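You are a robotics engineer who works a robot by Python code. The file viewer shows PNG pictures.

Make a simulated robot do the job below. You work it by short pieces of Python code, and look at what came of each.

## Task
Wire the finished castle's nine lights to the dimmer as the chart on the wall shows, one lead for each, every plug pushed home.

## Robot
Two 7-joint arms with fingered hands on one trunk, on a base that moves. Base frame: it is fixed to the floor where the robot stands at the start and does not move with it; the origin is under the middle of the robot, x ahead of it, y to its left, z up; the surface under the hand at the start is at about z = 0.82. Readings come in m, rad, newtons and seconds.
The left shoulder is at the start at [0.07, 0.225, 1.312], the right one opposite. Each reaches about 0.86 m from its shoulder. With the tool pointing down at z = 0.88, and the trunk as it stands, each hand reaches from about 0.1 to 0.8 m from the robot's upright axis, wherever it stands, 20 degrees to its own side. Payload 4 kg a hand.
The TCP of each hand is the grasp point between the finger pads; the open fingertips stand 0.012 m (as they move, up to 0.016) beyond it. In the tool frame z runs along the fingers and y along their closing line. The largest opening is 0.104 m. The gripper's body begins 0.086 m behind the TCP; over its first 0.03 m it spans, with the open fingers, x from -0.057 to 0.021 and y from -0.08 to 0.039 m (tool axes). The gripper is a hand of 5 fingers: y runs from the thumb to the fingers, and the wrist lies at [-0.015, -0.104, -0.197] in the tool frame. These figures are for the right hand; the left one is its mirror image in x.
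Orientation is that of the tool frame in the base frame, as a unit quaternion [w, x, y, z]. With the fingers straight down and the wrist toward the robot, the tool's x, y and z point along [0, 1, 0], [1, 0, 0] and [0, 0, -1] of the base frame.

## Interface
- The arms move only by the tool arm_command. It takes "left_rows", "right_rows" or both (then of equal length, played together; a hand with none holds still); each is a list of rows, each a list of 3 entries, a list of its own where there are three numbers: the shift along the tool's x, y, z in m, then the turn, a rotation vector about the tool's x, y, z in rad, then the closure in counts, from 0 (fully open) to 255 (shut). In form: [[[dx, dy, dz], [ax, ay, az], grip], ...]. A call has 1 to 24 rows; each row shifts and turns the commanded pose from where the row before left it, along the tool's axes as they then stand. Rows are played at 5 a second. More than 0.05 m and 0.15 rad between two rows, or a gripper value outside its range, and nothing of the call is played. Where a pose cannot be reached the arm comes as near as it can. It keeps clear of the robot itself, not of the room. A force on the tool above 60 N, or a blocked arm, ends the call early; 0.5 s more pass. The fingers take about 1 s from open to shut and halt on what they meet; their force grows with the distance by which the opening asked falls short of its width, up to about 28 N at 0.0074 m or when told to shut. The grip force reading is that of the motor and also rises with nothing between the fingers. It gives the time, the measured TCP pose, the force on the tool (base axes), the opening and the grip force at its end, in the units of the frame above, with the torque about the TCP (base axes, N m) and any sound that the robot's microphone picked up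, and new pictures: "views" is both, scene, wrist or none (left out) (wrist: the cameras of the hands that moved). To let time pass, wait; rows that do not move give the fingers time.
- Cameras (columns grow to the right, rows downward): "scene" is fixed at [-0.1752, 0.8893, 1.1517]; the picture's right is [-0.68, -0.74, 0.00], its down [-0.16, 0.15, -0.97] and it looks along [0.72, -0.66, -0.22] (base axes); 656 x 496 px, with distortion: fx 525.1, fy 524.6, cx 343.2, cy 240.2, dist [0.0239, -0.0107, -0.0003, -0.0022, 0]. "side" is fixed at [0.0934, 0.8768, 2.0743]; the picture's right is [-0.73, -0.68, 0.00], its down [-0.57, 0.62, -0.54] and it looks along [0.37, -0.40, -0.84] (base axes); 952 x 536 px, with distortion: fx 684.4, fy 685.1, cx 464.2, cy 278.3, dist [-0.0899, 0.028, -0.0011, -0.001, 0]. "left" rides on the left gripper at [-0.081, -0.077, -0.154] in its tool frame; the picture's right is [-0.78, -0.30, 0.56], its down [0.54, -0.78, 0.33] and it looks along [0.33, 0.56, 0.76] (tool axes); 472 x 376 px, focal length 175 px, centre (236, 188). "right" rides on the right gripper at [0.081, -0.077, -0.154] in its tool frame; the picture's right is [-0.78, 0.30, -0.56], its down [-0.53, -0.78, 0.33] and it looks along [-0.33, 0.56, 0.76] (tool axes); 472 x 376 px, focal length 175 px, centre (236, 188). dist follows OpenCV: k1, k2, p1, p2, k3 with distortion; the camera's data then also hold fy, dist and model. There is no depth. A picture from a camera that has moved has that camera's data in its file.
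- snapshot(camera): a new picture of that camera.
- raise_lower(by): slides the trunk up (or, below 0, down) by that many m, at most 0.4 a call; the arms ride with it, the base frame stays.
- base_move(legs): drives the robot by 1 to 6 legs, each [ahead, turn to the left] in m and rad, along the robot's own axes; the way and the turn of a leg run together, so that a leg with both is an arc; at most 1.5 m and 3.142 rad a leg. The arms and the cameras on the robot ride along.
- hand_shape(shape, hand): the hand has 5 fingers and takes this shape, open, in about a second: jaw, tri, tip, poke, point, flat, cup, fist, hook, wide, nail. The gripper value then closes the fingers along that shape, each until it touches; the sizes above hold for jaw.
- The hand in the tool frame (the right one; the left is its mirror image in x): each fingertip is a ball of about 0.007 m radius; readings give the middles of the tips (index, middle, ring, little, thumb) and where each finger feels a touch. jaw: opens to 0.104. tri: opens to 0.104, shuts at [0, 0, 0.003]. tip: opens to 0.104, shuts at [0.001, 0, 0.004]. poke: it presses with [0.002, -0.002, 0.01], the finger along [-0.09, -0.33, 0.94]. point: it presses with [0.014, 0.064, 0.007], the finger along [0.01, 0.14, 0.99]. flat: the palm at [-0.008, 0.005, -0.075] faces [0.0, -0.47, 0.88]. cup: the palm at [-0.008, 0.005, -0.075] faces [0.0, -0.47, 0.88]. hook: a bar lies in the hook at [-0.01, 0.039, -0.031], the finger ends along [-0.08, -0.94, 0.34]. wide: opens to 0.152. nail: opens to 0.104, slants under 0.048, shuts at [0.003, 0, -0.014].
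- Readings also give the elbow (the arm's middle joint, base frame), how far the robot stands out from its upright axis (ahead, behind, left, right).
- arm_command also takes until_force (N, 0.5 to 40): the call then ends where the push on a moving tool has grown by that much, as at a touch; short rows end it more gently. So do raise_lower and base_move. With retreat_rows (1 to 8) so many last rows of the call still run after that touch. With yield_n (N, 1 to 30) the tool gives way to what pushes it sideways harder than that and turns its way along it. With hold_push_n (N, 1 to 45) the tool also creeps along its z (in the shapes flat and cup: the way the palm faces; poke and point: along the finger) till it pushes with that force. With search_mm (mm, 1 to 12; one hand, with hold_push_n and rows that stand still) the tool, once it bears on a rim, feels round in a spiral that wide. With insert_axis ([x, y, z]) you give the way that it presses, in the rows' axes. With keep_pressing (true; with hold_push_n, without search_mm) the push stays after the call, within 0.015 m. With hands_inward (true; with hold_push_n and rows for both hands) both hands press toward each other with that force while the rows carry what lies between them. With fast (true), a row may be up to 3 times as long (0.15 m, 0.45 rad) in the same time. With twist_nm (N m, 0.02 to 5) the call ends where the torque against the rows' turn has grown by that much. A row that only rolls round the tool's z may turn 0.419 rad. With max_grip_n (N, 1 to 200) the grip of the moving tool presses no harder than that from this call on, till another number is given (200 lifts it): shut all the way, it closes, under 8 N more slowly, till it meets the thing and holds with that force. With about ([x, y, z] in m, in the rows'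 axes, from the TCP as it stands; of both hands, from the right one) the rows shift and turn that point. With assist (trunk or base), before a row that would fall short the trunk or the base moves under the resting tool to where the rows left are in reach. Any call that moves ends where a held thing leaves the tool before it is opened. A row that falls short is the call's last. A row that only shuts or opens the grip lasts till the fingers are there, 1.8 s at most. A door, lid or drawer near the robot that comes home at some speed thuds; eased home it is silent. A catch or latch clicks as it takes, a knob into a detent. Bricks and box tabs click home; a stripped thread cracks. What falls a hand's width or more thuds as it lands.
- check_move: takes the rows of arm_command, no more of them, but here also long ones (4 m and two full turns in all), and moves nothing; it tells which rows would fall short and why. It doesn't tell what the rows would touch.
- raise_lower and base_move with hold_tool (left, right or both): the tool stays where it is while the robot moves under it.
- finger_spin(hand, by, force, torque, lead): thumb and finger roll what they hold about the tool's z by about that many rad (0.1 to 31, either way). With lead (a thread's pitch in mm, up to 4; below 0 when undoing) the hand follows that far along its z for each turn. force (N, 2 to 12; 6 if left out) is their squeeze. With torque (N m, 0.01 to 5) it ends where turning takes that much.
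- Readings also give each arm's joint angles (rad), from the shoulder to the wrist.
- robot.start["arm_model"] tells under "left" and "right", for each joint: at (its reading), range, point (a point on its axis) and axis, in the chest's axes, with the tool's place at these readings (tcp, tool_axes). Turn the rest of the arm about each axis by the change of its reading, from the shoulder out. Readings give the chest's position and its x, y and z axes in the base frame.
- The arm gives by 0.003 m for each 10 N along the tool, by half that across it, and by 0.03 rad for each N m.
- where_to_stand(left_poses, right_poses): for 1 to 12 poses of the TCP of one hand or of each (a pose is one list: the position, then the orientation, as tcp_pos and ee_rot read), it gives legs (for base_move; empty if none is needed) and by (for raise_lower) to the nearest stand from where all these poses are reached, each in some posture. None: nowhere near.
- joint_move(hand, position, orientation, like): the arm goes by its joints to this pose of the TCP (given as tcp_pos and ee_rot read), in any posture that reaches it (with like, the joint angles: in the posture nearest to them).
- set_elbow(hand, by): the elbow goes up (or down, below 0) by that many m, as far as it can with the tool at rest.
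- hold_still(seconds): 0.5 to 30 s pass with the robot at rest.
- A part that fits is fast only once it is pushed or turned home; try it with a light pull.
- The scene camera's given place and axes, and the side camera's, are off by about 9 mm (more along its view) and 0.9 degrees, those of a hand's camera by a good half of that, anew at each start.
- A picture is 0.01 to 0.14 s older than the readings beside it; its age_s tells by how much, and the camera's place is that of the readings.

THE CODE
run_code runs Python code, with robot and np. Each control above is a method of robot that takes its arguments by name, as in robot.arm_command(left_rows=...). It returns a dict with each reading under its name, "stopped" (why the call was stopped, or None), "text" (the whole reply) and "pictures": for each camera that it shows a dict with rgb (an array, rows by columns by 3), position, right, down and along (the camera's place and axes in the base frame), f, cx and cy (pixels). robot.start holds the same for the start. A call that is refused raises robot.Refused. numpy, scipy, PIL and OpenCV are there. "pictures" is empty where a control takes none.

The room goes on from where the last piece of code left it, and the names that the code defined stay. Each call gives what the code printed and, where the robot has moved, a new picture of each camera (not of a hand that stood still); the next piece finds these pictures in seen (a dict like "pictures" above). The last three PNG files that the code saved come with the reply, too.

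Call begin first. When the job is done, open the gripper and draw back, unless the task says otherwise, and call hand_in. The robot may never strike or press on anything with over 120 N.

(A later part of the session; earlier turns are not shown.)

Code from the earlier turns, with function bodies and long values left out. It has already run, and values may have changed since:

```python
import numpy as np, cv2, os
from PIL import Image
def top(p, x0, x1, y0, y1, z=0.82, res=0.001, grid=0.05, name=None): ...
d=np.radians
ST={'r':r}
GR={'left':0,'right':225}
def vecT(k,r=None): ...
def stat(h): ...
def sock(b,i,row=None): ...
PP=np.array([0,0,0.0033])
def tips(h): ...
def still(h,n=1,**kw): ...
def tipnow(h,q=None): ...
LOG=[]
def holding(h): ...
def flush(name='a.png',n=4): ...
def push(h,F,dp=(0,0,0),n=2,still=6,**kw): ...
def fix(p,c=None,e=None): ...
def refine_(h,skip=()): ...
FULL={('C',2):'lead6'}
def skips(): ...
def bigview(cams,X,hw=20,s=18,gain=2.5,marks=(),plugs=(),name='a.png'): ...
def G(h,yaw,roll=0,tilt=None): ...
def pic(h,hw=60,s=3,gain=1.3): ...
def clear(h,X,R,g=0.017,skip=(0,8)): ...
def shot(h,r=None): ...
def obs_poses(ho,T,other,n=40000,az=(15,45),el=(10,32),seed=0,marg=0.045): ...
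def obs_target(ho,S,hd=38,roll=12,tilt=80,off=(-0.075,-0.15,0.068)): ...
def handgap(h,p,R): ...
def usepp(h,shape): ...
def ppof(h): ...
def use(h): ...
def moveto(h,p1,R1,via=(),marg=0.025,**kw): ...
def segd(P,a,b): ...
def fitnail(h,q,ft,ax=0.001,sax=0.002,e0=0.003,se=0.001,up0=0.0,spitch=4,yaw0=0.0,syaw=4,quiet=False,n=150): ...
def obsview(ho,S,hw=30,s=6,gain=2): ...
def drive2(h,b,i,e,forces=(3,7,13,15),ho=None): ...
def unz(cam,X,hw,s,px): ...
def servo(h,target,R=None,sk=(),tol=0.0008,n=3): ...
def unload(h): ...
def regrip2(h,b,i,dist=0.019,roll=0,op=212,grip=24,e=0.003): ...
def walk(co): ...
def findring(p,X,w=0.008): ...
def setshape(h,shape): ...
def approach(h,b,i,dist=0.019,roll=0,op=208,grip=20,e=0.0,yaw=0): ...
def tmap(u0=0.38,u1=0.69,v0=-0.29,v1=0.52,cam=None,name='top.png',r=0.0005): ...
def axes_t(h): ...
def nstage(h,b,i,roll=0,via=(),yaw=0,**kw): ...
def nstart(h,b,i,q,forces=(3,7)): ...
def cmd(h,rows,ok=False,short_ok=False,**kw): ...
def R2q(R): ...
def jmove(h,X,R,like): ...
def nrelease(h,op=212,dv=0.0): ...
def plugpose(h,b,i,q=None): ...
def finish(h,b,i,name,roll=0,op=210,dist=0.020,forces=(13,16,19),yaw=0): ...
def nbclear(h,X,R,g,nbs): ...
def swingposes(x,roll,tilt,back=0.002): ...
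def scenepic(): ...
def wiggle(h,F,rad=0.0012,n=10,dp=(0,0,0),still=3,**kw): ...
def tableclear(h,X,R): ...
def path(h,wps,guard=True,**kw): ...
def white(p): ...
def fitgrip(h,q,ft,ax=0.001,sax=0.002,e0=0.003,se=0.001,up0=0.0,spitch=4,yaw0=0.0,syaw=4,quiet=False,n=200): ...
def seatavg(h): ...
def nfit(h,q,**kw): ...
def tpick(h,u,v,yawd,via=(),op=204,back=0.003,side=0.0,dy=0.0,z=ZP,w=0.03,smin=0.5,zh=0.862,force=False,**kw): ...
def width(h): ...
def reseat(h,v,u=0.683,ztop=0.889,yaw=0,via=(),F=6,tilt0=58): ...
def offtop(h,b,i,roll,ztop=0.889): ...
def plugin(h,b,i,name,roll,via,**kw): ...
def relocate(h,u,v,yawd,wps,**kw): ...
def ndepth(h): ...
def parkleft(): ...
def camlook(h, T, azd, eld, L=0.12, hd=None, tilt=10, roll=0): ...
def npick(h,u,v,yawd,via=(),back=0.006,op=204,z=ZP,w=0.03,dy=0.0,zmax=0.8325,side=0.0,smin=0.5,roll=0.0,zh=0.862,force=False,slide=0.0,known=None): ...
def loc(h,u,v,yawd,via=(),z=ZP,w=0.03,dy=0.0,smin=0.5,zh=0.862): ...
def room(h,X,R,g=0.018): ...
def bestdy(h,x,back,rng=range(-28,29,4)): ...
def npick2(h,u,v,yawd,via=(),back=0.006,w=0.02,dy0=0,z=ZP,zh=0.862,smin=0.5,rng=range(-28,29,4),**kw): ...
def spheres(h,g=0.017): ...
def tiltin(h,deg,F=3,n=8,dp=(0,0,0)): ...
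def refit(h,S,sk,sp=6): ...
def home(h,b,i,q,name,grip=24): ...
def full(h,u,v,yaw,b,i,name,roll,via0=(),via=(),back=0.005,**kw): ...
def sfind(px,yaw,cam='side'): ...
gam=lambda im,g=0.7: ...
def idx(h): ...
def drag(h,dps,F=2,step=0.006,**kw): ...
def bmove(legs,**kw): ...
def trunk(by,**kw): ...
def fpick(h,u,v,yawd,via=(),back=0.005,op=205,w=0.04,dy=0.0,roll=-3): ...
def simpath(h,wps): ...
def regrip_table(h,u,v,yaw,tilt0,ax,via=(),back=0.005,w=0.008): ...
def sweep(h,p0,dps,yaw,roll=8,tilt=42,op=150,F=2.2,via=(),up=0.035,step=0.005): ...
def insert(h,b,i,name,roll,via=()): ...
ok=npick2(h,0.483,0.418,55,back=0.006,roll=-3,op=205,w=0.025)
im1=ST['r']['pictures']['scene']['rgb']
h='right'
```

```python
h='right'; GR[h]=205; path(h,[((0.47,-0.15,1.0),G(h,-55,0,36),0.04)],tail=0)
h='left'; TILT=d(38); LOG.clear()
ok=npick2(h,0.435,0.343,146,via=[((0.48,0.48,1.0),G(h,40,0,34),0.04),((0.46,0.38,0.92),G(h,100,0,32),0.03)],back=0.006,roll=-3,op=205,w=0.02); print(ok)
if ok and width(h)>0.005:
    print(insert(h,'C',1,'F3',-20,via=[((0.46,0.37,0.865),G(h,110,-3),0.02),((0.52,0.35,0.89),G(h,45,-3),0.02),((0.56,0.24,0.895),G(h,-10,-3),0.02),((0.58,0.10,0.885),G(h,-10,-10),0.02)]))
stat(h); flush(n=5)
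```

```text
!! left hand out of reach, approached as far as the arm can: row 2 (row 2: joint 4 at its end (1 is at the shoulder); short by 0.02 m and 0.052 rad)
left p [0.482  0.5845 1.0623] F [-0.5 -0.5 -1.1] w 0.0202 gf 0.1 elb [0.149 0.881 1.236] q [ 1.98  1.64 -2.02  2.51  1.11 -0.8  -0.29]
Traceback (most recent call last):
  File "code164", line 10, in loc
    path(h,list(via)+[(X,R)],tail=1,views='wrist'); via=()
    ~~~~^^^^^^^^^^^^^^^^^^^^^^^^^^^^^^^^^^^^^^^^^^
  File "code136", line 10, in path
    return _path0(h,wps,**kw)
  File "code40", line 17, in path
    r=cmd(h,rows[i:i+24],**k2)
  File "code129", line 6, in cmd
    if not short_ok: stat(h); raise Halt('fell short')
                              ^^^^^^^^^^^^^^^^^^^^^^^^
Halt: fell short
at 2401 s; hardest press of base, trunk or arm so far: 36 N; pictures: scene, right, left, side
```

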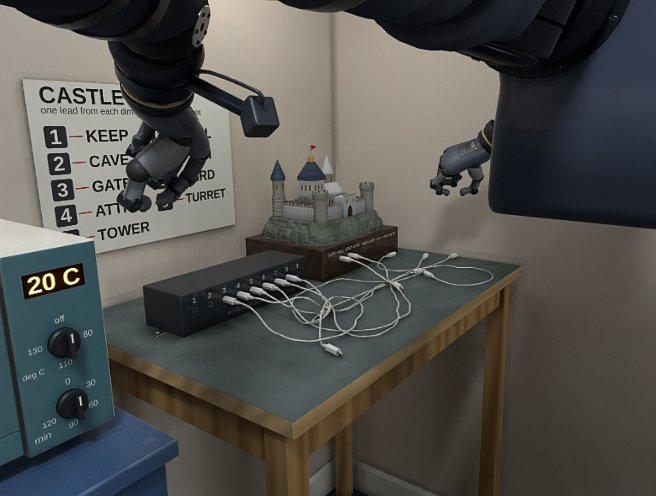

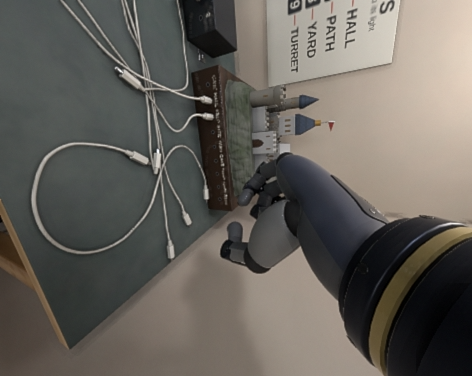

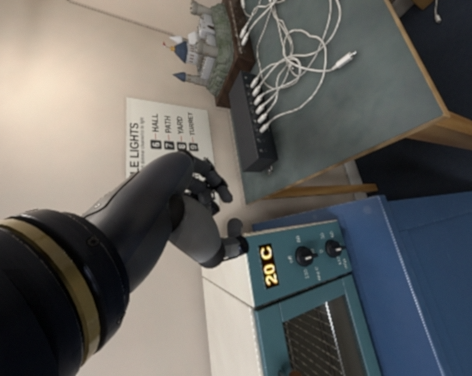

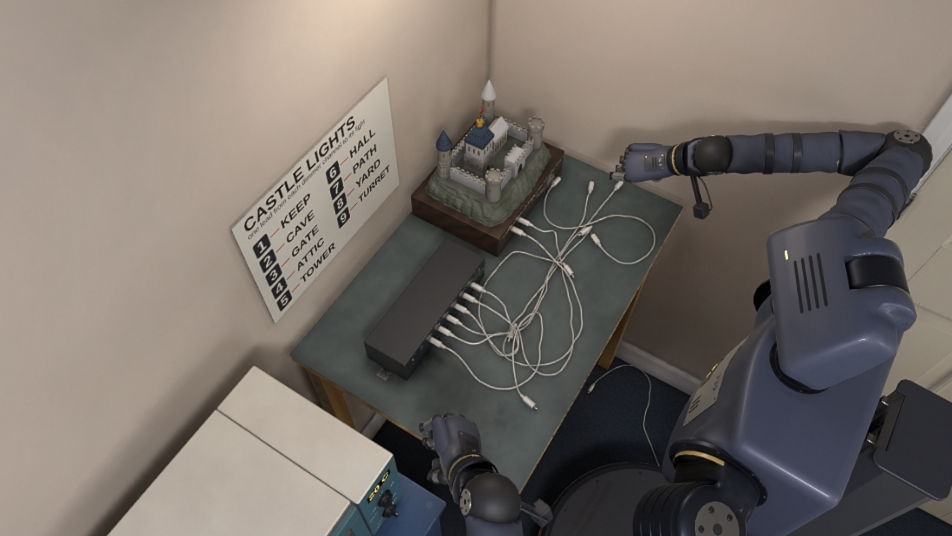

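```python
LOG.clear(); h='left'
path(h,[((0.54,0.50,1.0),G(h,22,0,34),0.04),((0.50,0.40,0.93),G(h,70,0,32),0.04)],tail=0)
simpath(h,[((0.46,0.36,0.90),G(h,110,0,32)),((0.435,0.335,0.83),G(h,145,-3,38)),((0.435,0.335,0.83),G(h,160,-3,38))])
ok=npick2(h,0.43,0.335,158,via=[((0.46,0.36,0.90),G(h,110,0,32),0.03)],back=0.006,roll=-3,op=205,w=0.02,dy0=-10,rng=[-10]); print(ok)
if ok and width(h)>0.005:
    print(insert(h,'C',1,'F3',-20,via=[((0.46,0.37,0.865),G(h,110,-3),0.02),((0.52,0.35,0.89),G(h,45,-3),0.02),((0.56,0.24,0.895),G(h,-10,-3),0.02),((0.58,0.10,0.885),G(h,-10,-10),0.02)]))
stat(h); flush(n=5)
```

```text
left [ 1.44  0.02 -2.02  1.77  1.1  -1.96  2.04] 0.0 elb [0.46 0.52 1.19]
left [ 1.28 -0.21 -2.11  1.19  1.49 -1.96  2.31] 0.0 elb [0.43 0.45 1.14]
left [ 1.27 -0.19 -2.08  1.09  1.64 -1.96  2.42] 0.0 elb [0.43 0.46 1.14]
t 2412.0 at [0.4338 0.3248] 187.9 0.69
t 2414.3 at [0.4346 0.3261] 191.3 0.7
  dy -10 room 103.5
STOPPED left stopped in row 6 (left hand): the force on the tool changed by as much as was asked; the commanded pose now lies on the row's line, as far along as the tool got
  touch [0.4394 0.3262 0.8288]
  tips [-0.0028  0.0172 -0.0135 -0.0027 -0.0176 -0.0156] w 0.0199 gf 0.2 touch [None, None, None, None, [-0.0082, -0.0124, -0.008]] F [0.6 0.5 1.6]
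  tips [-0.0031  0.0082 -0.0142 -0.0014 -0.0128 -0.0151] w 0.0072 gf 6.0 touch [[-0.0021, 0.0044, -0.0102], None, None, None, [-0.0021, -0.0075, -0.0088]] F [ 1.6 -1.7  3.7]
  z 0.8288 depth 0.00515
  tips [-0.004   0.0095 -0.0143 -0.0025 -0.0131 -0.0149] w 0.0065 gf 5.4 touch [[-0.0031, 0.0036, -0.0112], None, None, None, [-0.0019, -0.0081, -0.0105]] F [ 0.1 -0.1  0.1]
True
  tips [-0.0046  0.0082 -0.0138 -0.0034 -0.0133 -0.0149] w 0.0062 gf 5.4 touch [[-0.0014, 0.0045, -0.0105], None, None, None, [-0.001, -0.0074, -0.0097]] F [-0.8 -0.5 -0.4]
rings [('D', 9)] shift mm [ 0.1 -0.5  0.4] res 0.03
  nailfit: ax 3.0 e 2.1 yaw -2.1 noseup 7.5 score 18.6
t 2433.4 tip-sock [-11.1   3.8   2.2]
rings [('D', 9)] shift mm [0.1 0.  0.2] res 0.02
  nailfit: ax 2.7 e 2.5 yaw -2.9 noseup 7.7 score 20.2
t 2435.5 tip-sock [-4.7 -0.6 -0.9] axis [ 1.     0.014 -0.   ]
  tips [-0.0046  0.0082 -0.0138 -0.0034 -0.0133 -0.0149] w 0.0062 gf 5.1 touch [[-0.003, 0.0042, -0.0105], None, None, None, [-0.0023, -0.0073, -0.0098]] F [-0.2  0.1 -0.8]
  clear at home (0.0007, 'rock', 7)
TOO STEEP
False
left p [0.642  0.0309 0.8531] F [-0.2  0.1 -0.8] w 0.0062 gf 5.1 elb [0.415 0.431 1.12 ] q [ 1.19 -0.26 -1.95  0.71  0.16  0.02  0.78]
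at 2436 s; hardest press of base, trunk or arm so far: 36 N; pictures: scene, left, side, a.png
```

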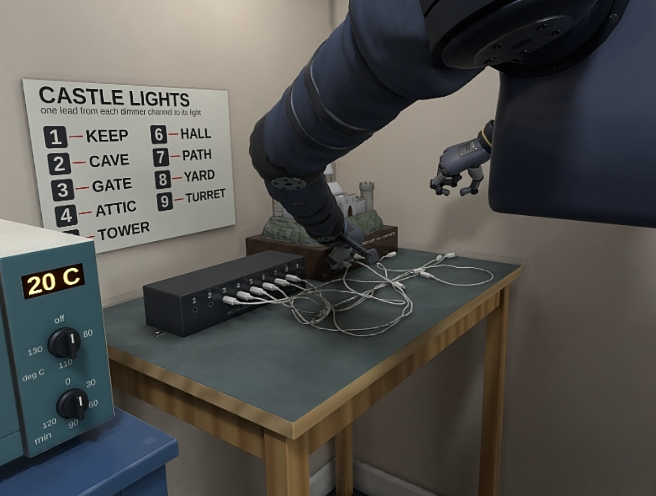

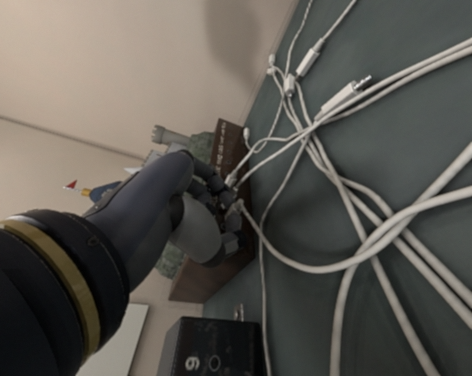

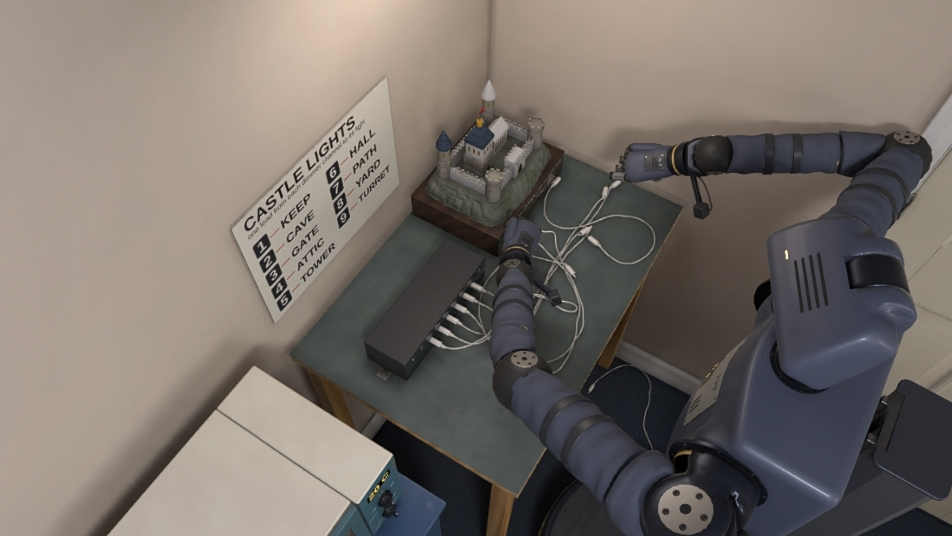

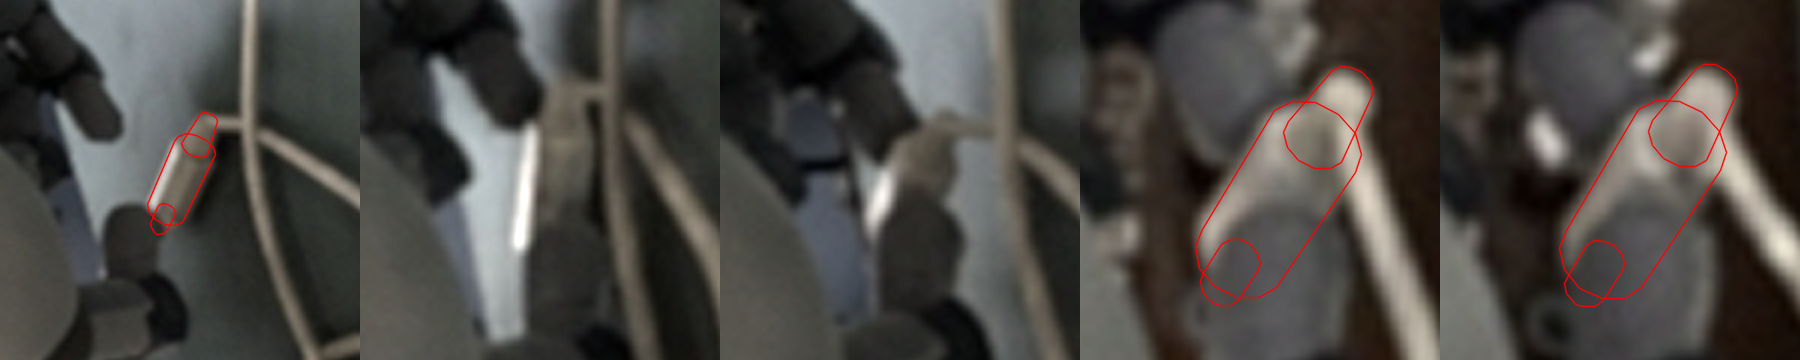

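```python
LOG.clear(); q=ST['q']
sn,q=home(h,'C',1,q,'F3'); print(sn); ST['q']=q
if sn: nrelease(h); plugpose(h,'C',1)
stat(h); flush(n=5)
```

```text
pre [-1.2 -0.2 -0.5]
  tips [-0.0043  0.0087 -0.0142 -0.0043 -0.0133 -0.0152] w 0.0062 gf 11.9 touch [[-0.002, 0.0035, -0.0091], None, None, None, [-0.001, -0.0077, -0.0075]] F [-1.9  2.2 -0.1]
  mean F [-1.7473  1.0799 -0.16  ]
t 2444.1 F 3 rigid [ 2.3 -0.3  0.2] pinch [-21.3  -1.3   3.5]
C 1 front face -9.2 mm yaw 1.0 pitch 0.4 score 0.56
  tips [-0.0049  0.0083 -0.0134 -0.0047 -0.0126 -0.0145] w 0.0057 gf 12.1 touch [[-0.0047, 0.0036, -0.0101], None, None, None, [-0.0013, -0.0076, -0.0081]] F [-5.2  2.6 -1.1]
  mean F [-5.1351  3.1071 -0.56  ]
t 2447.5 F 5 rigid [ 5.8 -0.3  0.1] pinch [-17.8  -1.3   3.5]
C 1 front face -7.5 mm yaw -0.3 pitch 1.3 score 0.55
  tips [-0.0041  0.0081 -0.0145 -0.0036 -0.0126 -0.0148] w 0.0047 gf 24.0 touch [[-0.0019, 0.0037, -0.009], None, None, None, [-0.0017, -0.0079, -0.0087]] F [-10.1   3.4  -0.4]
  mean F [-9.4811  3.6487 -0.25  ]
t 2450.3 F 10 rigid [ 5.7 -0.7  0.4] pinch [-17.9  -1.6   3.8]
C 1 front face -7.3 mm yaw 0.3 pitch 0.5 score 0.57
  >> heard snap
  tips [-0.0041  0.0081 -0.0145 -0.0046 -0.0133 -0.0152] w 0.0047 gf 24.3 touch [[-0.0003, 0.0039, -0.009], None, None, None, [-0.0026, -0.0083, -0.0078]] F [-16.7   7.9   1.6]
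  mean F [-12.9586   4.7868   0.44  ]
t 2453.5 F 16 rigid [13.3  0.1  0.4] pinch [-10.3  -0.8   3.8]
C 1 front face -1.9 mm yaw -0.1 pitch 0.8 score 0.59
True
  tips [-0.0025  0.0165 -0.014  -0.0035 -0.0176 -0.0156] w 0.0183 gf 0.0 touch [None, [0.0165, 0.0179, -0.0265], None, None, None] F [ 0.2 -0.1 -0.4]
C 1 front face -0.5 mm yaw 0.9 pitch -0.4 score 0.88
left p [0.6338 0.032  0.8972] F [-0.2 -0.4 -0.3] w 0.0182 gf 0.0 elb [0.437 0.454 1.158] q [ 1.32 -0.19 -1.98  0.93  0.21 -0.08  0.84]
at 2460 s; hardest press of base, trunk or arm so far: 36 N; pictures: scene, left, side, a.png
```

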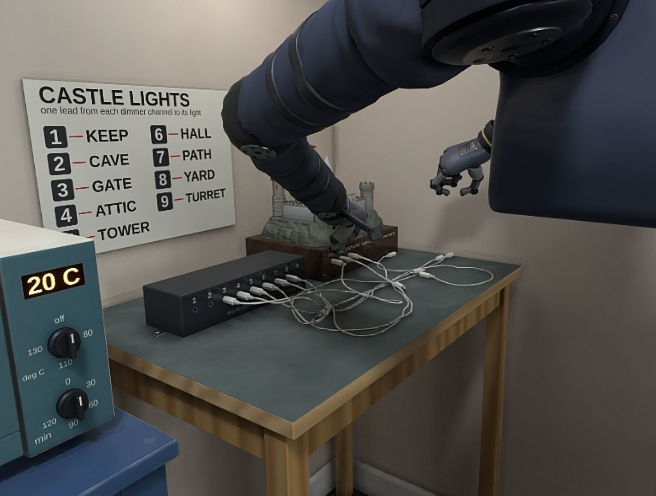

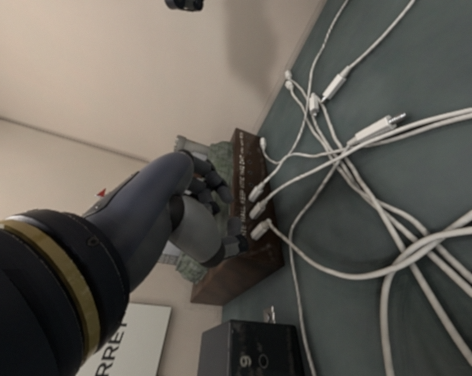

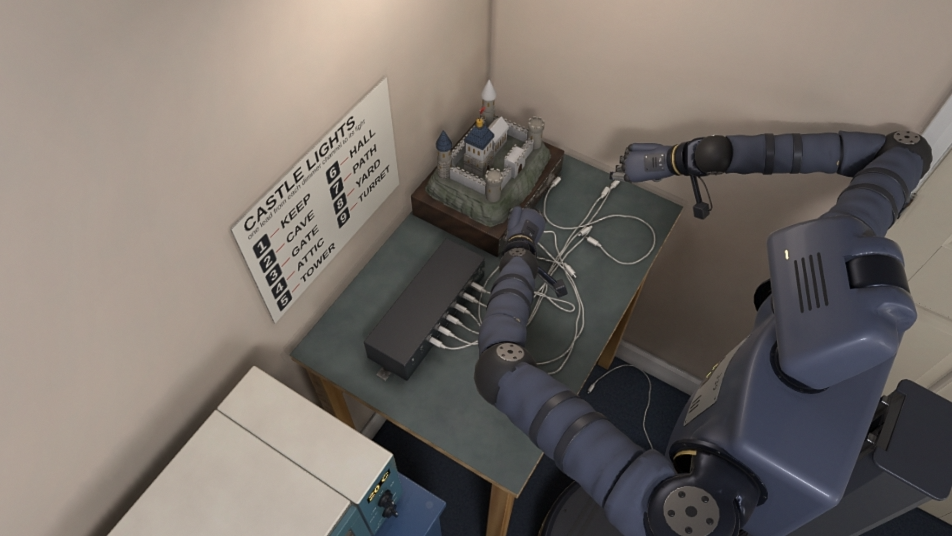

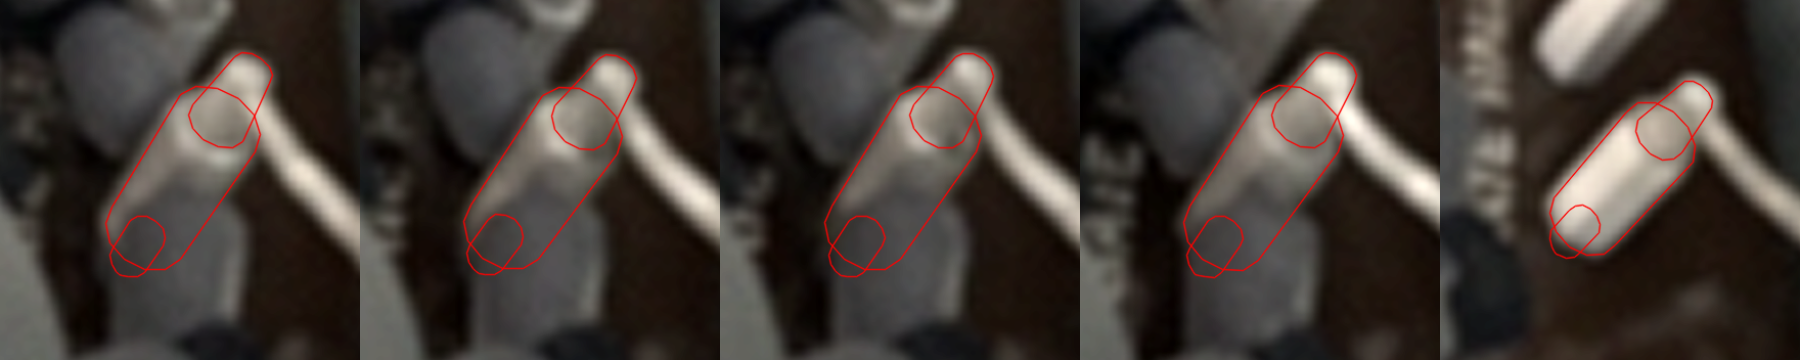

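```python
h='left'; path(h,[((0.56,0.15,0.97),G(h,0,0,35),0.04),((0.55,0.48,1.02),G(h,10,0,34),0.045),((0.52,0.66,1.13),G(h,10,0,35),0.04)],tail=0,short_ok=True)
h='right'; use(h); path(h,[((0.47,-0.11,0.91),G(h,-20,0,28),0.03)],tail=1,views='wrist'); stat(h)
q=fix(shot(h)); top(q,0.36,0.68,-0.30,0.06,z=0.825,res=0.0005,grid=0.05,name='b.png'); tmap(0.35,0.69,r=0.0005)
```

```text
right p [ 0.4772 -0.1126  0.898 ] F [-1.3  0.7 -0.3] w 0.0206 gf 0.1 elb [ 0.1   -0.232  1.235] q [ 1.38  1.59 -1.92  1.85  2.19 -0.42 -1.75]
at 2474 s; hardest press of base, trunk or arm so far: 36 N; pictures: scene, right, left, side, b.png, top.png
```

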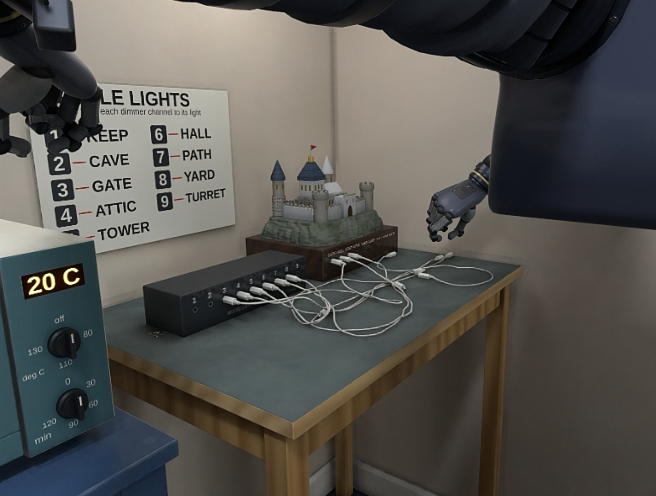

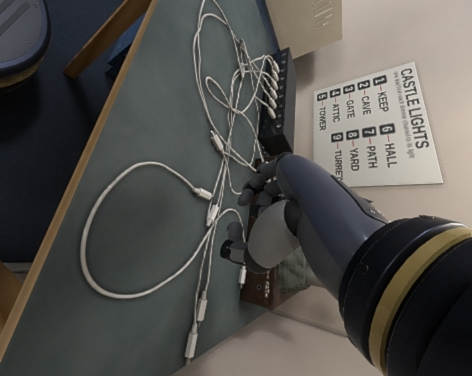

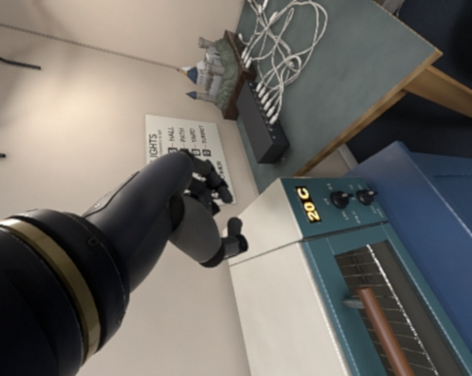

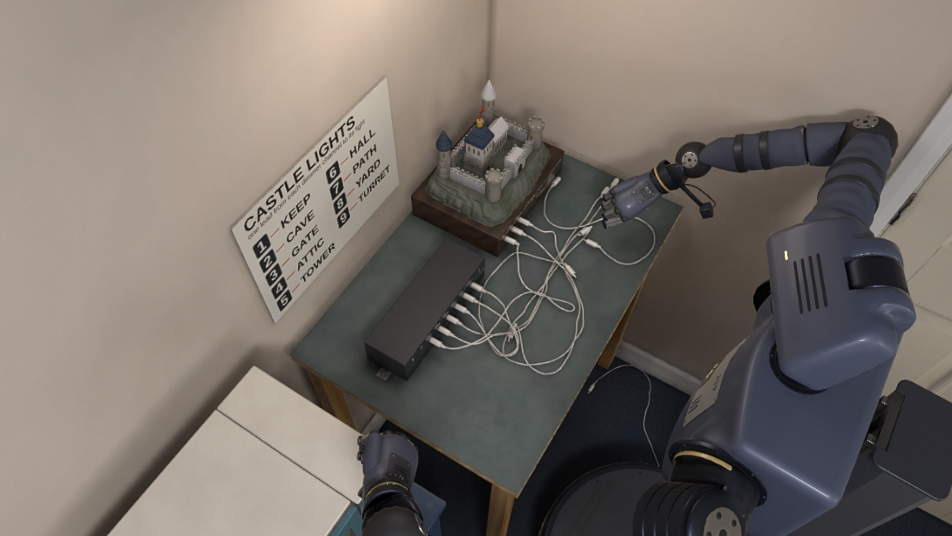

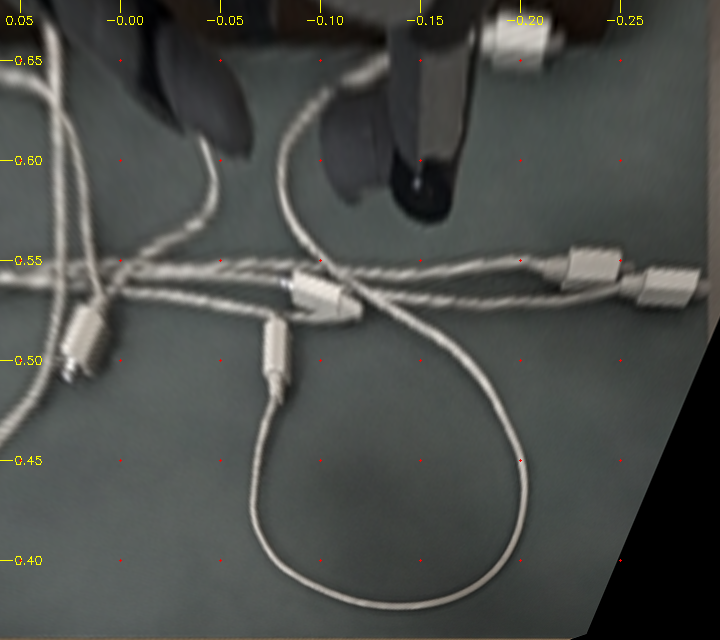

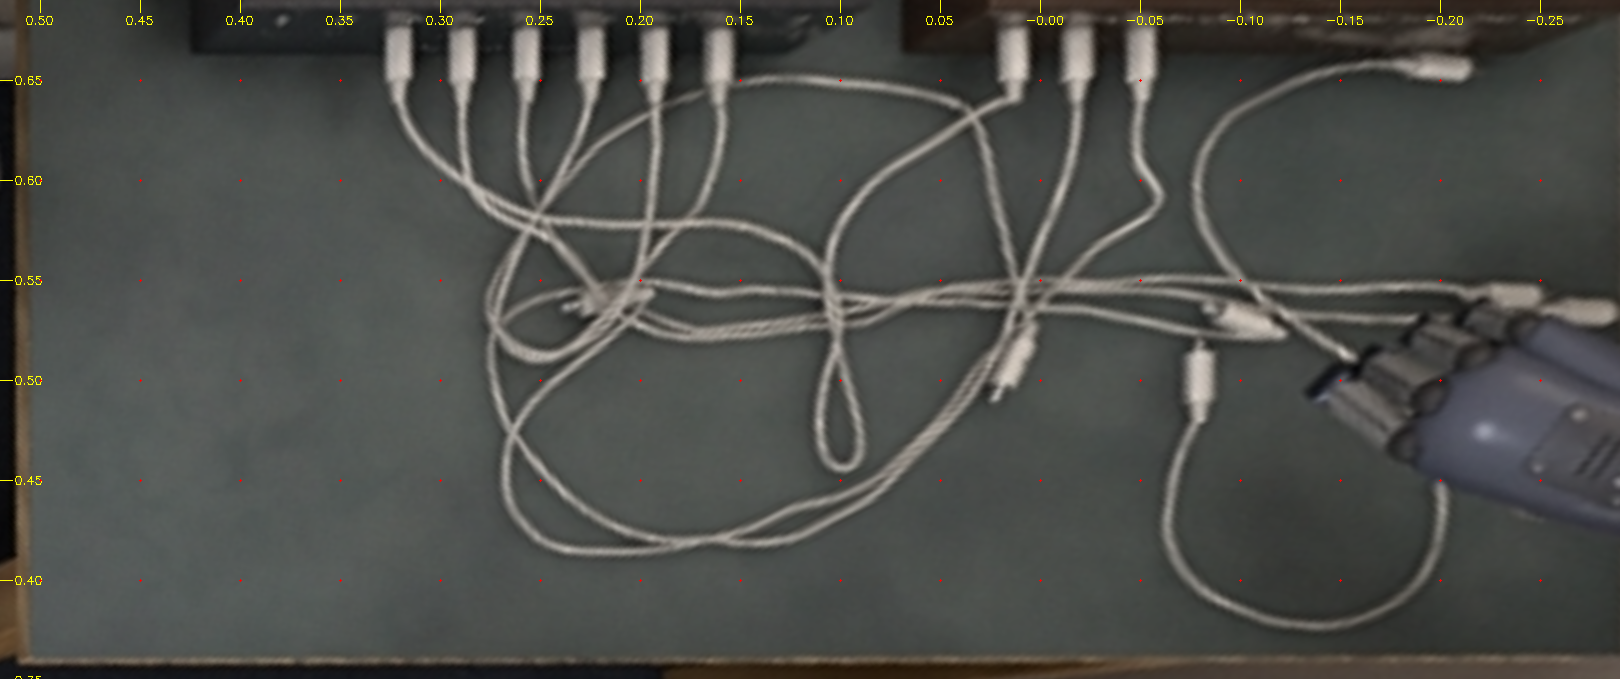

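```python
trunk(1.31-ST['r']['chest position'][2]); LOG.clear(); h='right'; TILT=d(45)
ok=npick2(h,0.502,-0.079,0,back=0.007,roll=-3,op=205,w=0.015); print(ok); stat(h)
if ok and width(h)>0.005:
    print(insert(h,'D',2,'F2',20,via=[((0.49,-0.07,0.87),G(h,5,0),0.02),((0.475,0.10,0.885),G(h,20,5),0.025),((0.49,0.30,0.885),G(h,20,10),0.025),((0.57,0.365,0.875),G(h,5,18),0.02)]))
stat(h); flush(n=5)
```

```text
chest z 1.3104 None None
t 2482.1 at [ 0.4992 -0.07  ] 4.6 0.81
t 2483.7 at [ 0.4978 -0.0677] 6.5 0.77
  dy 0 room 78.2
STOPPED right stopped in row 6 (right hand): the force on the tool changed by as much as was asked; the commanded pose now lies on the row's line, as far along as the tool got
  touch [ 0.4907 -0.0676  0.8284]
  tips [ 0.0029  0.0175 -0.0138  0.0016 -0.0174 -0.0151] w 0.0204 gf 0.0 touch [None, None, None, None, [0.0081, -0.013, -0.0071]] F [ 0.7 -0.7  2.9]
  tips [ 0.0042  0.0098 -0.0136  0.0016 -0.0131 -0.0151] w 0.0071 gf 5.4 touch [[0.0036, 0.0058, -0.0079], None, None, None, [0.0022, -0.0074, -0.0097]] F [-0.6 -0.2  3.6]
  z 0.8279 depth 0.005549999999999999
  tips [ 0.0034  0.0096 -0.0134  0.0016 -0.0131 -0.0151] w 0.0057 gf 5.1 touch [[0.0016, 0.004, -0.0101], None, None, None, [0.0001, -0.0078, -0.0101]] F [ 0.   0.1 -0.6]
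True
right p [ 0.5022 -0.0665  0.8294] F [ 0.   0.1 -0.6] w 0.0057 gf 5.1 elb [ 0.097 -0.119  1.063] q [-0.08  0.73 -0.01  1.35  1.82 -1.09 -2.56]
  tips [ 0.0034  0.0096 -0.0134  0.0016 -0.0131 -0.0151] w 0.0057 gf 5.4 touch [[0.0014, 0.0033, -0.0092], None, None, None, [0.0002, -0.0075, -0.0101]] F [-0.2 -0.8  0.3]
no rings
  nailfit: ax 2.6 e 3.1 yaw -3.2 noseup 4.7 score 24.7
t 2502.3 tip-sock [-11.4  -1.    2.8]
no rings
  nailfit: ax 3.0 e 3.2 yaw -2.6 noseup 5.6 score 25.1
t 2504.4 tip-sock [-3.4  0.4  0.4] axis [1.    0.007 0.008]
  tips [ 0.0034  0.0096 -0.0134  0.0016 -0.0131 -0.0151] w 0.0056 gf 5.5 touch [[0.0002, 0.0043, -0.0071], None, None, None, [0.0019, -0.0083, -0.0102]] F [ 0.1 -0.2  1. ]
  clear at home (0.001, 'dimmer', 6)
TOO STEEP
False
right p [0.6434 0.3651 0.8548] F [ 0.1 -0.2  1. ] w 0.0056 gf 5.5 elb [0.294 0.117 1.039] q [ 0.56 -0.03 -0.82  1.23  0.34 -0.98 -1.23]
at 2505 s; hardest press of base, trunk or arm so far: 36 N; pictures: scene, right, left, side, a.png
```

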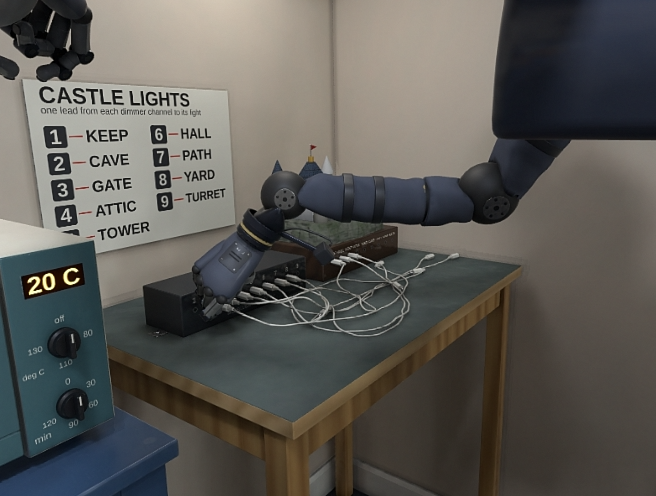

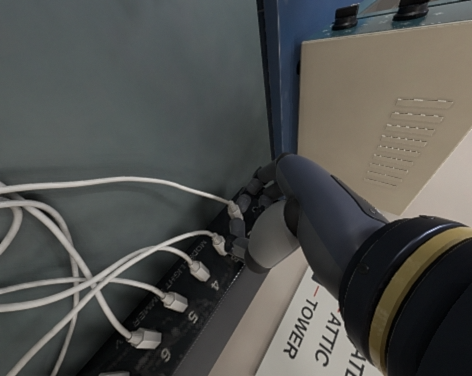

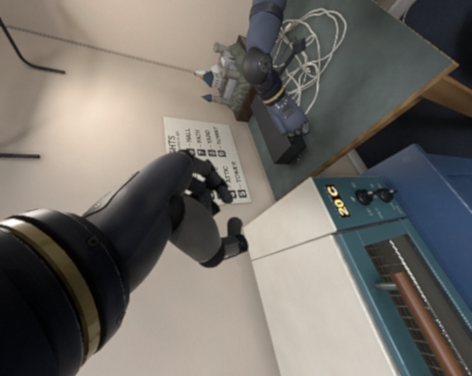

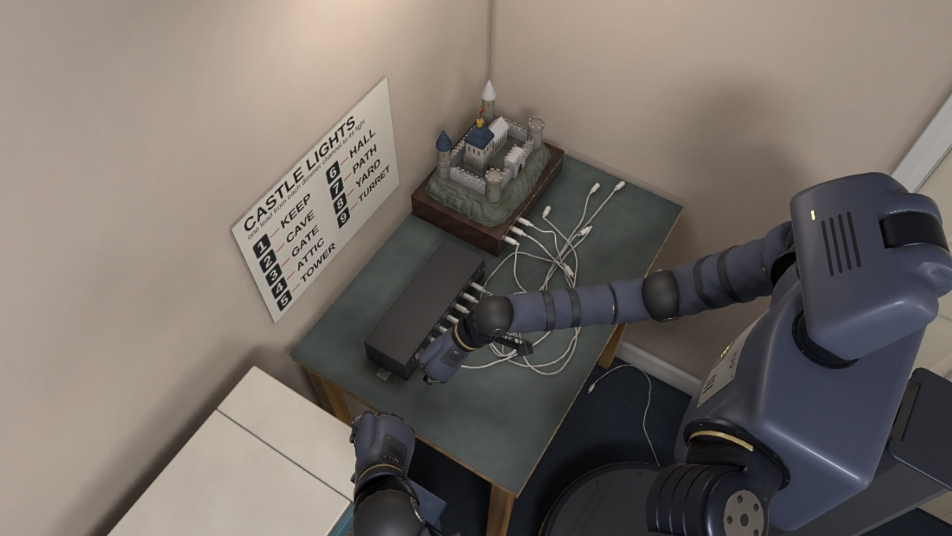

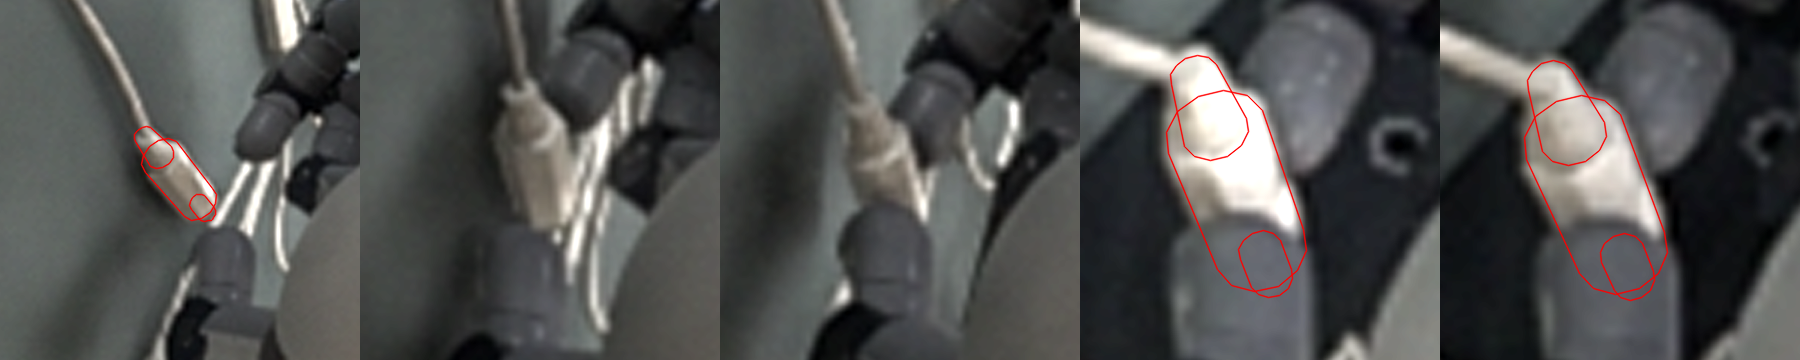

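```python
q=ST['q']
LOG.clear()
for i in (3,4,5): plugpose(h,'D',i,q)
bigview([q],sock('D',1),hw=16,s=20,gain=2.5,marks=[sock('D',1),sock('D',2)],name='b.png'); flush()
```

```text
D 3 front face 1.3 mm yaw 0.2 pitch 0.5 score 0.71
D 4 front face 1.7 mm yaw -0.1 pitch 0.1 score 0.94
D 5 front face 2.4 mm yaw -0.1 pitch 0.1 score 0.94
at 2505 s; hardest press of base, trunk or arm so far: 36 N; pictures: b.png, a.png
```

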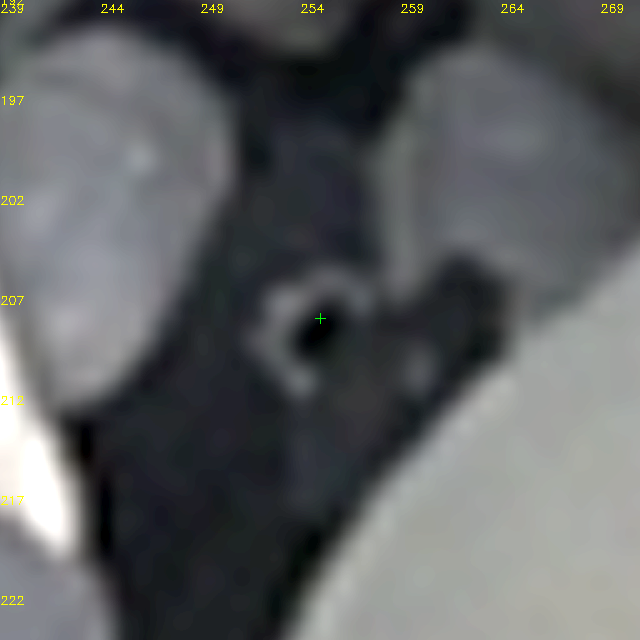

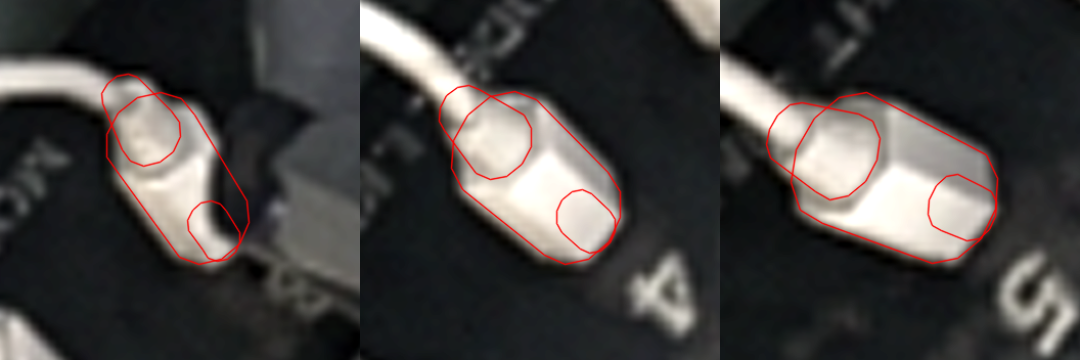

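```python
def tiltfinish(h,b,i,name,deg=10,forces=(10,16,19)):
    S=sock(b,i); sk=skips()+[(b,i)]
    still(h,1,max_grip_n=9,ok=True); tiltin(h,deg,F=4,n=5)
    for F in forces:
        if not holding(h): print('LOST'); return False
        f=vecT(h+'_mean force') if h+'_mean force' in ST['r'] else vecT(h+'_wrist_force'); dp=np.clip(np.array([0,f[1],f[2]])*0.00025,-0.001,0.001)
        r=push(h,F,dp,n=1,still=8,max_grip_n=24); q=refine_(h,sk); pn=q['tp']+q['tR']@PP-S; print('F',F,'pinch',np.round(pn*1000,1)); plugpose(h,b,i,q)
        if 'snap' in str(r.get('heard')): FULL[(b,i)]=name; return True
        if any(r[h+'_touch'][j] is not None for j in (1,2,3)) or pn[0]>-0.0085: print('BLOCKED'); return False
    return False
LOG.clear(); sn,q=home(h,'D',2,q,'F2'); print(sn); ST['q']=q
if not sn and holding(h) and (tipnow(h,q)-sock('D',2))[0]>0.004: sn=tiltfinish(h,'D',2,'F2')
if sn: nrelease(h); plugpose(h,'D',2)
stat(h); flush(n=5)
```

```text
pre [-1.9  0.4 -0.1]
  tips [ 0.0033  0.0091 -0.0125  0.0016 -0.0131 -0.0151] w 0.0061 gf 5.5 touch [[0.0005, 0.0042, -0.0079], None, None, None, [0.001, -0.0083, -0.0087]] F [-1.  -0.  -0.3]
  mean F [-0.0751  0.0858  0.17  ]
t 2513.0 F 3 rigid [ 6.7  0.7 -0.6] pinch [-17.9   2.4   1.9]
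D 2 front face -6.2 mm yaw 1.1 pitch 0.5 score 0.73
  tips [ 0.0051  0.0083 -0.0136  0.0033 -0.0128 -0.0158] w 0.0056 gf 12.1 touch [[0.004, 0.0038, -0.008], None, [-0.0323, 0.0173, -0.0289], None, [0.0035, -0.0081, -0.0079]] F [-4.6  0.4  0.2]
  mean F [-4.5608 -0.6798  0.01  ]
t 2516.6 F 5 rigid [10.2  0.1 -0.6] pinch [-14.5   1.8   1.9]
D 2 front face 5.5 mm yaw 2.2 pitch 2.3 score 0.38
OTHER FINGER TOUCHES
False
  tips [ 0.0039  0.0088 -0.0139  0.0039 -0.0128 -0.0153] w 0.0057 gf 9.4 touch [[0.0054, 0.0037, -0.0069], None, None, None, [0.0056, -0.0083, -0.0074]] F [-5.2  1.8  0. ]
  tips [ 0.0036  0.0092 -0.0135  0.0023 -0.0119 -0.0156] w 0.0053 gf 23.6 touch [[0.0044, 0.0039, -0.0062], None, None, None, [0.0053, -0.006, -0.0077]] F [-10.7   0.2   0.6]
  mean F [-9.5949  0.0961  0.47  ]
F 10 pinch [-13.3   2.1   4.1]
D 2 front face -4.6 mm yaw 5.2 pitch 4.9 score 0.55
  tips [ 0.0036  0.0092 -0.0135  0.0021 -0.0124 -0.0167] w 0.0056 gf 24.2 touch [[0.0063, 0.0044, -0.0071], None, None, None, [0.0061, -0.0069, -0.008]] F [-14.7   0.1   4.1]
  mean F [-12.8858   0.0882   2.22  ]
F 16 pinch [-8.7  3.4  4.6]
D 2 front face -5.8 mm yaw 4.9 pitch 4.9 score 0.62
  tips [ 0.0036  0.0092 -0.0135  0.0031 -0.0116 -0.0156] w 0.0057 gf 23.3 touch [[0.0072, 0.0048, -0.0066], None, None, None, [0.0057, -0.0092, -0.0077]] F [-19.1  -0.7   2.6]
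  mean F [-16.9087  -0.1249   3.79  ]
F 19 pinch [-6.3  4.4  6.5]
D 2 front face -8.3 mm yaw 2.6 pitch 2.1 score 0.87
BLOCKED
right p [0.6661 0.3688 0.8602] F [-19.1  -0.7   2.6] w 0.0057 gf 23.3 elb [0.298 0.113 1.042] q [ 0.56 -0.01 -0.85  1.18  0.31 -0.8  -1.3 ]
at 2529 s; hardest press of base, trunk or arm so far: 36 N; pictures: scene, right, left, side, a.png
```

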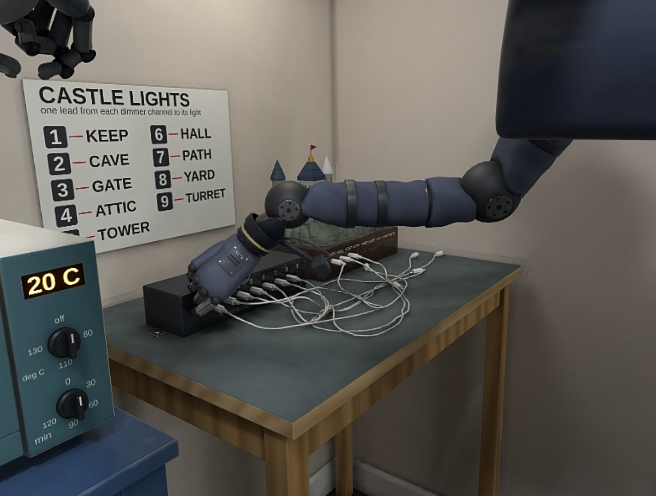

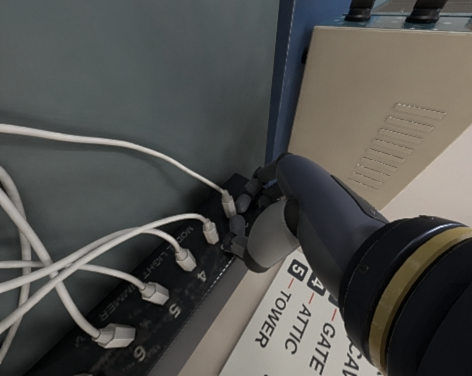

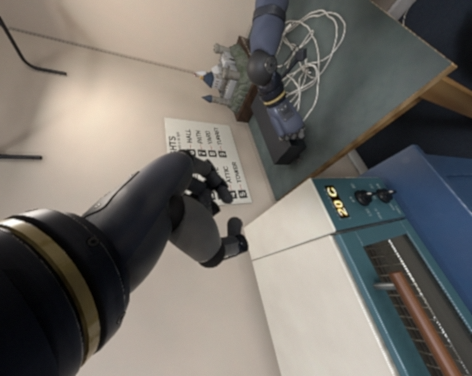

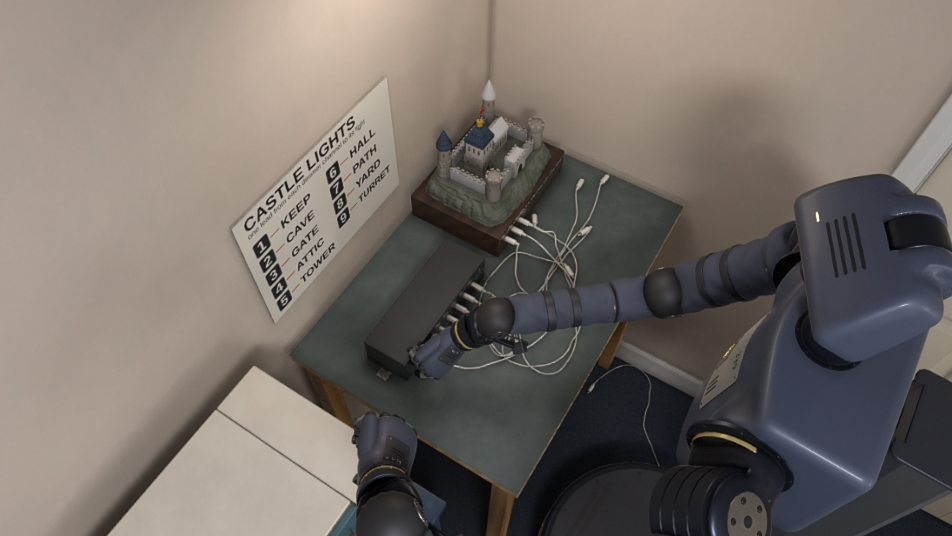

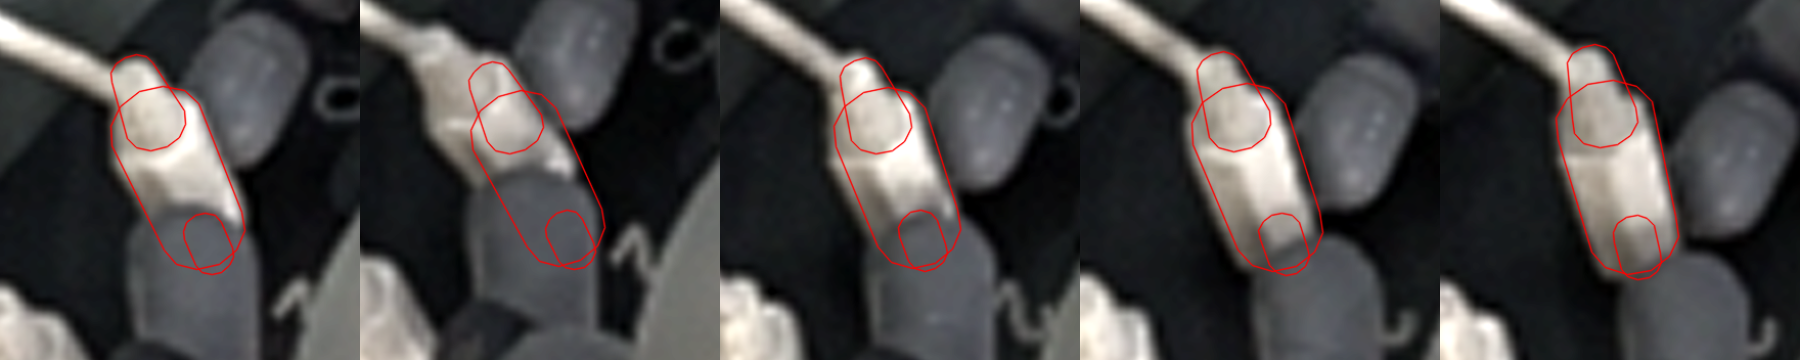

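```python
def redo(h,b,i,name,roll,tilt=50,dist=0.021,e=0.001,forces=(10,16,19)):
    global TILT
    TILT=d(tilt); use(h); S=sock(b,i); sk=skips()+[(b,i)]
    unload(h); GR[h]=212; still(h,2,ok=True,views='wrist'); R=G(h,0,roll); up=-(R@axes_t(h)[1])
    q=servo(h,S-[dist,0,0]+up*e,R,sk); ff,s=plugpose(h,b,i,q)
    if s<0.5: print('PLUG NOT SEEN IN SOCKET'); return False
    GR[h]=255; still(h,4,max_grip_n=22,ok=True,views='wrist'); tips(h)
    for F in forces:
        if not holding(h): print('LOST'); return False
        f=vecT(h+'_mean force') if h+'_mean force' in ST['r'] else vecT(h+'_wrist_force'); dp=np.clip(np.array([0,f[1],f[2]])*0.00025,-0.001,0.001)
        r=push(h,F,dp,n=1,still=8,max_grip_n=24); q=refine_(h,sk); pn=q['tp']+q['tR']@PP-S; print('F',F,'pinch',np.round(pn*1000,1)); plugpose(h,b,i,q)
        if 'snap' in str(r.get('heard')): FULL[(b,i)]=name; return True
        if any(r[h+'_touch'][j] is not None for j in (1,2,3)) or pn[0]>-0.0085: print('BLOCKED'); return False
    return False
LOG.clear(); sn=redo(h,'D',2,'F2',20,tilt=50); print(sn)
if sn: nrelease(h); plugpose(h,'D',2); plugpose(h,'D',3)
stat(h); flush(n=5)
```

```text
servo err [-1.4 -2.3  0.5] F [-0.  -0.1  0. ]
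D 2 front face -8.5 mm yaw 1.2 pitch 0.6 score 0.78
  tips [ 0.0042  0.0087 -0.0133  0.0032 -0.0121 -0.0156] w 0.0058 gf 21.7 touch [[0.0012, 0.0036, -0.0083], None, None, None, [0.0025, -0.0077, -0.0085]] F [-1.   0.4  0.1]
  tips [ 0.0042  0.0099 -0.0144  0.0035 -0.013  -0.0155] w 0.0059 gf 23.7 touch [[0.0028, 0.0047, -0.0089], None, None, None, [0.0034, -0.0082, -0.0081]] F [-9.9  0.1  0.3]
  mean F [-8.3802  0.2695  0.66  ]
F 10 pinch [-17.5   3.2   1.9]
D 2 front face -5.3 mm yaw 1.8 pitch 1.4 score 0.66
  >> heard snap
  tips [ 0.0042  0.0099 -0.0144  0.0035 -0.013  -0.0155] w 0.0061 gf 24.1 touch [[0.0035, 0.0039, -0.0082], None, None, None, [0.0026, -0.0076, -0.0078]] F [-16.5  -2.3   3.4]
  mean F [-12.662   -0.4946   2.64  ]
F 16 pinch [-14.1   3.4   2.1]
D 2 front face -2.8 mm yaw 1.3 pitch 0.7 score 0.67
True
  tips [ 0.0029  0.0163 -0.013   0.003  -0.0174 -0.0152] w 0.0174 gf 0.0 touch None F [-0.3 -0.5  0.8]
D 2 front face -1.0 mm yaw 0.2 pitch 0.3 score 0.96
D 3 front face -1.2 mm yaw 0.0 pitch 0.2 score 0.94
right p [0.6311 0.3643 0.8957] F [0.7 0.3 0.5] w 0.0174 gf 0.2 elb [0.271 0.098 1.024] q [ 0.47  0.03 -0.84  1.46  0.17 -0.96 -1.17]
at 2557 s; hardest press of base, trunk or arm so far: 36 N; pictures: scene, right, left, side, a.png
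```

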